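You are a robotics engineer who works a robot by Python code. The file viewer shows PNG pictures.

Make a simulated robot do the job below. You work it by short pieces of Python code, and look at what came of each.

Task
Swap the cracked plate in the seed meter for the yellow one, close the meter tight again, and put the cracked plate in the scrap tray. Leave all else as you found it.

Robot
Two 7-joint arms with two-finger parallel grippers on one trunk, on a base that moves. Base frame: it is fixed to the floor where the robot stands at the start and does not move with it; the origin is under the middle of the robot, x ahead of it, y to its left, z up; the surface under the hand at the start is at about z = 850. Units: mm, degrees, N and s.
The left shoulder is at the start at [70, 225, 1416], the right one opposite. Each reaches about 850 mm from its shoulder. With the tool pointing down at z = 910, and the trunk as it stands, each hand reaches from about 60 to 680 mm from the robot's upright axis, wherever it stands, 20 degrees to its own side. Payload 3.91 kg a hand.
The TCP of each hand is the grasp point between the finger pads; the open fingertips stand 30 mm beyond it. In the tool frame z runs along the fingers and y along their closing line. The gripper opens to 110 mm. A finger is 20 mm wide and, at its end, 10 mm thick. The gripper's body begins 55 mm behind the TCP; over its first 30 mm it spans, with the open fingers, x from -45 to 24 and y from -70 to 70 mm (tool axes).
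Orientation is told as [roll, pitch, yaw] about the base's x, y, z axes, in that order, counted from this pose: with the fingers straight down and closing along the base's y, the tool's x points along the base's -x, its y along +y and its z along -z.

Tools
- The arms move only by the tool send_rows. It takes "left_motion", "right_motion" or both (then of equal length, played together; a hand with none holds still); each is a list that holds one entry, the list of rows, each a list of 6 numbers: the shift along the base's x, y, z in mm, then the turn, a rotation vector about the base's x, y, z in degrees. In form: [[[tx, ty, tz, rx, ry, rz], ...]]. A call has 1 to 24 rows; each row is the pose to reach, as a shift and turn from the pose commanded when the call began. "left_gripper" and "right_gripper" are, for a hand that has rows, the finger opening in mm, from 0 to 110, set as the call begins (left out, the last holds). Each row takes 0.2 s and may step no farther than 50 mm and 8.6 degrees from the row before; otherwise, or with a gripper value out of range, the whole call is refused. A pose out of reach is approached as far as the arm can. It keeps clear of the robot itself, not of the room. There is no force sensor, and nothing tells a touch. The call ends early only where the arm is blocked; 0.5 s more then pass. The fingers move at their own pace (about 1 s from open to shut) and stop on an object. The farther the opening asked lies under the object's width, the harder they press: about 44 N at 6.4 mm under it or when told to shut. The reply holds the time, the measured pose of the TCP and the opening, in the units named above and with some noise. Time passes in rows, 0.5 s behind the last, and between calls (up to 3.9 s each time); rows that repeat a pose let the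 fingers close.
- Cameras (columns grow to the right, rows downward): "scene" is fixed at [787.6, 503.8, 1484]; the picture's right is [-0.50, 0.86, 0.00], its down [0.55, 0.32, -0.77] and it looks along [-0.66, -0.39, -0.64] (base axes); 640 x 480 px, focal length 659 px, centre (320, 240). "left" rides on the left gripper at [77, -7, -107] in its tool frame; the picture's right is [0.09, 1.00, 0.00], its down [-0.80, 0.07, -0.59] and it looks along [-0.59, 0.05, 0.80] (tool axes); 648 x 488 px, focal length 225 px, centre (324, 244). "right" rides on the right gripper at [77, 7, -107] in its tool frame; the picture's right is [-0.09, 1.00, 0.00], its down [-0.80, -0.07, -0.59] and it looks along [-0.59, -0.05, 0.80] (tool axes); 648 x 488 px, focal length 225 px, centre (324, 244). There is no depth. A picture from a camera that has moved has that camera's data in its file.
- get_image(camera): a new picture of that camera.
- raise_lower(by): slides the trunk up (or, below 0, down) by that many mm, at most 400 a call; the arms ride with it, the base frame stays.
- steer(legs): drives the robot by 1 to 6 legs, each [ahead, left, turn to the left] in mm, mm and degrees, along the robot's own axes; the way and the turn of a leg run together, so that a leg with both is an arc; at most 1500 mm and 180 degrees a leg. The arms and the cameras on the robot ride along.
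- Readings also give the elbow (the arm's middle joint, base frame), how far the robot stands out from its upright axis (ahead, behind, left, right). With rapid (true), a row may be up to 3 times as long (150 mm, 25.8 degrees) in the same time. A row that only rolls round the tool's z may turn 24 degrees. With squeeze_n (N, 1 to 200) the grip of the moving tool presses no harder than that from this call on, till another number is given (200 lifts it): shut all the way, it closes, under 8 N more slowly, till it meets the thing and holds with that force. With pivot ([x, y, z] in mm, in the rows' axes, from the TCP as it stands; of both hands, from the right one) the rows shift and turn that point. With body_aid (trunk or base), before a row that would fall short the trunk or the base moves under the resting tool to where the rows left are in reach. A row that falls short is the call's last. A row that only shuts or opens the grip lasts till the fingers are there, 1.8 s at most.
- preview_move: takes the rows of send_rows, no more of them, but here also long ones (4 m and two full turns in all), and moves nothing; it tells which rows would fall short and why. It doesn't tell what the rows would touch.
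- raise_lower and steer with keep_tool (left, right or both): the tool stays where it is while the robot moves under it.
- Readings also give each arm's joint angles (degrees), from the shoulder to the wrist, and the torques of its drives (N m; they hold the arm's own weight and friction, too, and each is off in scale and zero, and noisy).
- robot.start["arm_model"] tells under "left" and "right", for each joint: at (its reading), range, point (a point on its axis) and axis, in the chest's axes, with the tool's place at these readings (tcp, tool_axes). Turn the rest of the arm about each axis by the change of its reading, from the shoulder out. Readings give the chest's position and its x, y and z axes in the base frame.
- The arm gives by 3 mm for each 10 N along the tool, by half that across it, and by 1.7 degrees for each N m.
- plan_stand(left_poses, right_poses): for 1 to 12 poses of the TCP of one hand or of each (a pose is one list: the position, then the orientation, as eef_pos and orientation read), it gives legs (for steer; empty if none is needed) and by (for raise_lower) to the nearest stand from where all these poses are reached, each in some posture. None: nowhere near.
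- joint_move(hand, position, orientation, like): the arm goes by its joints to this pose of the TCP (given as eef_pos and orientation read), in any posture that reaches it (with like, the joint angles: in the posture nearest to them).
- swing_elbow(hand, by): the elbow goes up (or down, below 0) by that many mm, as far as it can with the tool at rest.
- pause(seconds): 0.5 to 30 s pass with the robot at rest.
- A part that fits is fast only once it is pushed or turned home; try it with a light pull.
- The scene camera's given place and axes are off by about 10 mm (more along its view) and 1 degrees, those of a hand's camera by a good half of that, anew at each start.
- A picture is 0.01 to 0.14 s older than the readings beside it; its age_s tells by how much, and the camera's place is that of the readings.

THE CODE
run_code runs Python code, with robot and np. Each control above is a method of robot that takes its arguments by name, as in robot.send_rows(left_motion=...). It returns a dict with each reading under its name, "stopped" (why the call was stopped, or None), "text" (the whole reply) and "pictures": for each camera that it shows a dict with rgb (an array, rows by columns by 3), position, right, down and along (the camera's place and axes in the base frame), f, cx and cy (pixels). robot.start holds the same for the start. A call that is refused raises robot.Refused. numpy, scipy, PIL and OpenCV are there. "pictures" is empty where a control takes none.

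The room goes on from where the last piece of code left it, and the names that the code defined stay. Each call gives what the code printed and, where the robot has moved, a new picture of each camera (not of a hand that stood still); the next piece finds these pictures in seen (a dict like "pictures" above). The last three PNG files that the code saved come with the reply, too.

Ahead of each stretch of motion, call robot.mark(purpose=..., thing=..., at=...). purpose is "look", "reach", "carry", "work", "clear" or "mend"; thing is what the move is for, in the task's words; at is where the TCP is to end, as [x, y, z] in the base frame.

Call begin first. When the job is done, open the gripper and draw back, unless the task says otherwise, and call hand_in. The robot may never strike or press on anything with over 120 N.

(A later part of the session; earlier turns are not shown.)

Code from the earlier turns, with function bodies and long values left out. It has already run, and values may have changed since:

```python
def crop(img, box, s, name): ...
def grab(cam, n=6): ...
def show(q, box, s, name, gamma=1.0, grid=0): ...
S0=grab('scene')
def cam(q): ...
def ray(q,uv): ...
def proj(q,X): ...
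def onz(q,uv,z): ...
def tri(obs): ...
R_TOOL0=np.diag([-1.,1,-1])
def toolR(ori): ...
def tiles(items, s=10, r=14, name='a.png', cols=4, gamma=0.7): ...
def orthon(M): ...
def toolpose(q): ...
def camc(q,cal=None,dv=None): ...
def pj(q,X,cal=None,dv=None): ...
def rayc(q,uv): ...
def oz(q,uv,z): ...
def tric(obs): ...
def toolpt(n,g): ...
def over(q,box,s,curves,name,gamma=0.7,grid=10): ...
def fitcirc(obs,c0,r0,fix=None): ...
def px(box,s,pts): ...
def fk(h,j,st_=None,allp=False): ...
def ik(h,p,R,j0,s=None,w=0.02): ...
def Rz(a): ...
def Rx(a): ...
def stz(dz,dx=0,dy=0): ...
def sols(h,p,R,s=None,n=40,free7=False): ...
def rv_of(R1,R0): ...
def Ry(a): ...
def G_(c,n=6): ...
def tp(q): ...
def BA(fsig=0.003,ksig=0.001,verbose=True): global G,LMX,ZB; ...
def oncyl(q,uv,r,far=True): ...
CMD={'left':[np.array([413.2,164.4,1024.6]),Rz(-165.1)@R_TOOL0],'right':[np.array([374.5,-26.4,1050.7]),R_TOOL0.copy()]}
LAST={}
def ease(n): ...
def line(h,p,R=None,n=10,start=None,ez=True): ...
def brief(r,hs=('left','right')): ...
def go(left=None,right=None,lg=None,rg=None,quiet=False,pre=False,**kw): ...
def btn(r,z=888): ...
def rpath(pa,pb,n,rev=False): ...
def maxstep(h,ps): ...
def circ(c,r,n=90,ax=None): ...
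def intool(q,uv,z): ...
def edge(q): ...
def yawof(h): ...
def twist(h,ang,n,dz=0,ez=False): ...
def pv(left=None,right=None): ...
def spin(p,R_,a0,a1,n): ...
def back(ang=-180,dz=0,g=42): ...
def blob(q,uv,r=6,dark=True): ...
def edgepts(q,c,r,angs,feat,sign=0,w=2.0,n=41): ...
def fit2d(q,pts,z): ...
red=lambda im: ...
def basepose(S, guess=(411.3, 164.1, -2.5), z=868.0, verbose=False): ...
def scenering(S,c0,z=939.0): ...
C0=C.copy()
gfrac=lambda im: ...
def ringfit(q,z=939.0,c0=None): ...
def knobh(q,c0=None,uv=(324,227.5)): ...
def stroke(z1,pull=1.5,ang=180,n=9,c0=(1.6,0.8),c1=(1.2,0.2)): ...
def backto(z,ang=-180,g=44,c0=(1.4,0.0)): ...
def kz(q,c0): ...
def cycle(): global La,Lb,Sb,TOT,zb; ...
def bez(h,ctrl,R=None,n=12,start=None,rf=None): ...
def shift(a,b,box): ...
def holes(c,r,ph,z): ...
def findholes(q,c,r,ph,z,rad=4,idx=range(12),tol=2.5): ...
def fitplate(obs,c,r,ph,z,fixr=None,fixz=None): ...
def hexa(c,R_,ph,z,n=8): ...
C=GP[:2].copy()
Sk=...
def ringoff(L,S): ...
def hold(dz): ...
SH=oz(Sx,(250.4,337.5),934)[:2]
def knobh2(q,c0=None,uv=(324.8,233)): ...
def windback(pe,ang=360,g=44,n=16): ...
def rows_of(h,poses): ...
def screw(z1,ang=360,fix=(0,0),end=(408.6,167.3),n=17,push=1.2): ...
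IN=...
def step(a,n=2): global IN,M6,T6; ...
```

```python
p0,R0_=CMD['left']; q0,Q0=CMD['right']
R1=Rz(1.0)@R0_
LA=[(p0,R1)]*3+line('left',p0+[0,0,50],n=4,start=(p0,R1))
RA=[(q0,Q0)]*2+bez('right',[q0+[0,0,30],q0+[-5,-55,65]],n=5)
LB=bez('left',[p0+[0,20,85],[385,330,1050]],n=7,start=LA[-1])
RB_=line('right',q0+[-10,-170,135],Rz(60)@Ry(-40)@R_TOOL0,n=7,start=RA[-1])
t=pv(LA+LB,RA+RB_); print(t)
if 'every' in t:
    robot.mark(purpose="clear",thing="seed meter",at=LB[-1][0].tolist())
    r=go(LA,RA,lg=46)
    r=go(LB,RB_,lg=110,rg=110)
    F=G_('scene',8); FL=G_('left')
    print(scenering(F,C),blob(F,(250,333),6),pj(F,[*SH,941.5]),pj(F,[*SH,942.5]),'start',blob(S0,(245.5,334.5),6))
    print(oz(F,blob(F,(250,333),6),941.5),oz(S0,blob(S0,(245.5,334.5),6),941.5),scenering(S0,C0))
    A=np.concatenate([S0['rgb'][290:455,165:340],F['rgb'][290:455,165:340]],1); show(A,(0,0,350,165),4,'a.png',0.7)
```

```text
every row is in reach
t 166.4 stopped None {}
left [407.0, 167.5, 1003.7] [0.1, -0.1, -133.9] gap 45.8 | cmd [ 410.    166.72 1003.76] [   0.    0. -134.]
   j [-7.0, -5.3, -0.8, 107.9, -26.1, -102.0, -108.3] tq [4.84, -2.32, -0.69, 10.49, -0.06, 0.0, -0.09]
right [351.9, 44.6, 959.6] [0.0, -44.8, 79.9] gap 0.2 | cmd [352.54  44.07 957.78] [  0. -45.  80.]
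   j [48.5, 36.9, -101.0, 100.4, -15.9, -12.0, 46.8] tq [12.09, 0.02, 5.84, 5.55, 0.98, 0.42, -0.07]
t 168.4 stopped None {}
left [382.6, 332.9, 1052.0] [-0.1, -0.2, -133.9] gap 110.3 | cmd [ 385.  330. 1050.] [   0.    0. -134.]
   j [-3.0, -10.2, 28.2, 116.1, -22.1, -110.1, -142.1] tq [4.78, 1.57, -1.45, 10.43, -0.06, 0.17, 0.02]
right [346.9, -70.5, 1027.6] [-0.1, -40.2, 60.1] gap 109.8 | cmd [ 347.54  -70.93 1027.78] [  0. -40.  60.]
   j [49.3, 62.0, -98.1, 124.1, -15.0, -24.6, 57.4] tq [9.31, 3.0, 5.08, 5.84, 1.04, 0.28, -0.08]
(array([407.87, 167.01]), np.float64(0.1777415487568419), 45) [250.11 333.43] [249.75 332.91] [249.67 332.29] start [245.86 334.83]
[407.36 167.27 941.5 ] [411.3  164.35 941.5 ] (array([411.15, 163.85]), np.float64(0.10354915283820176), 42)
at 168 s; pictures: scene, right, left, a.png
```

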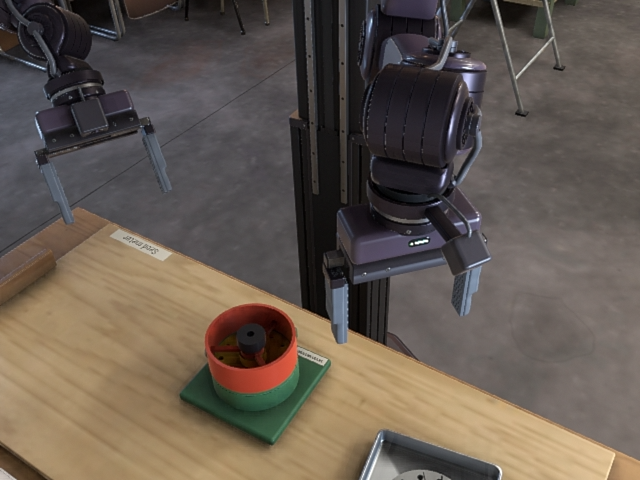

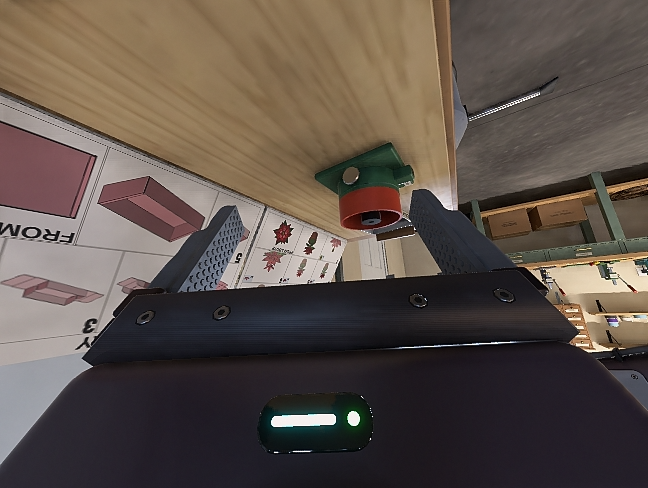

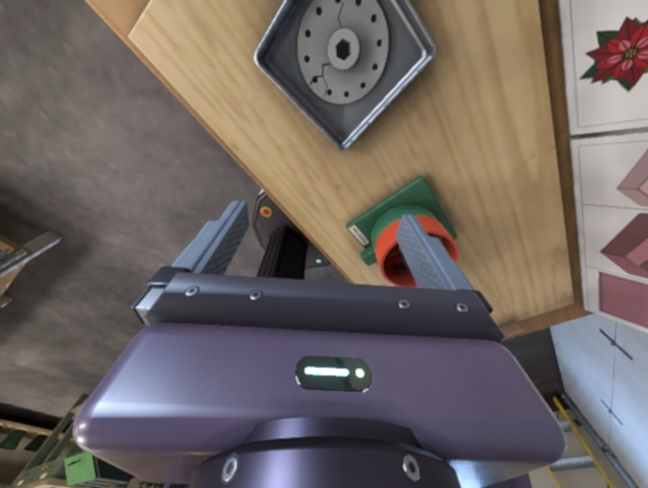

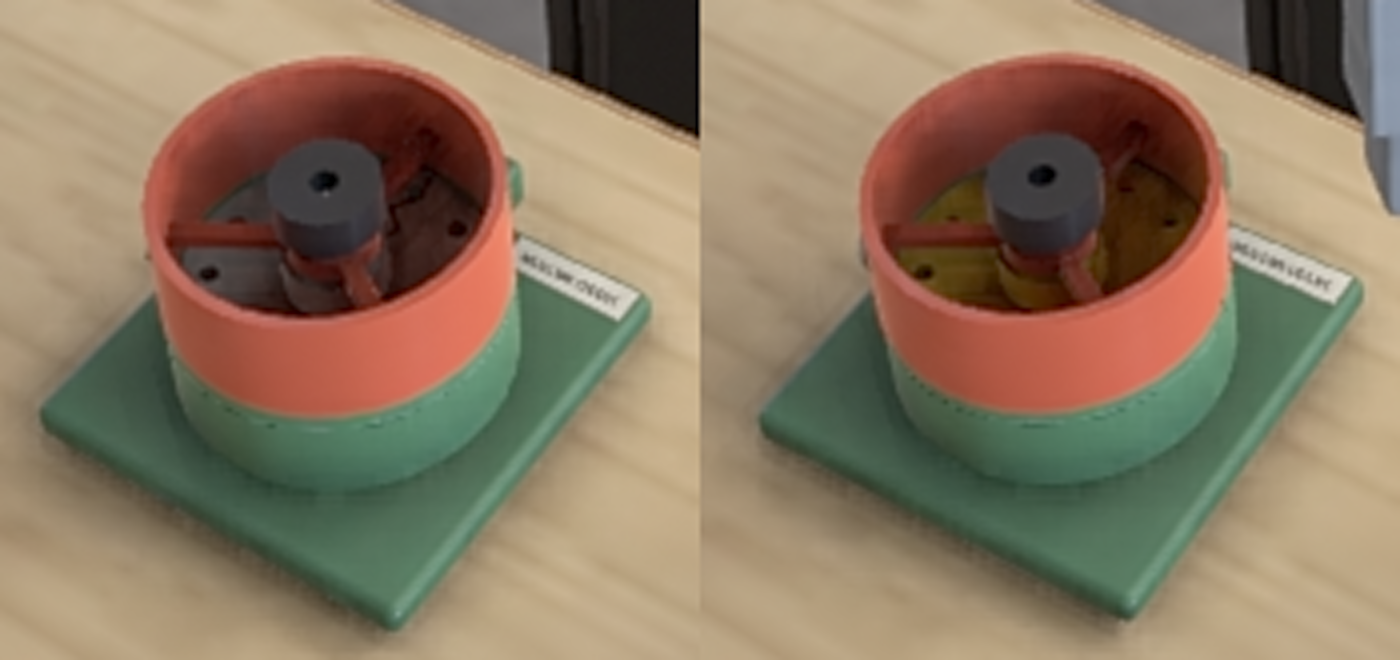

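Request:
hand_in()

```text
Handed in.
```

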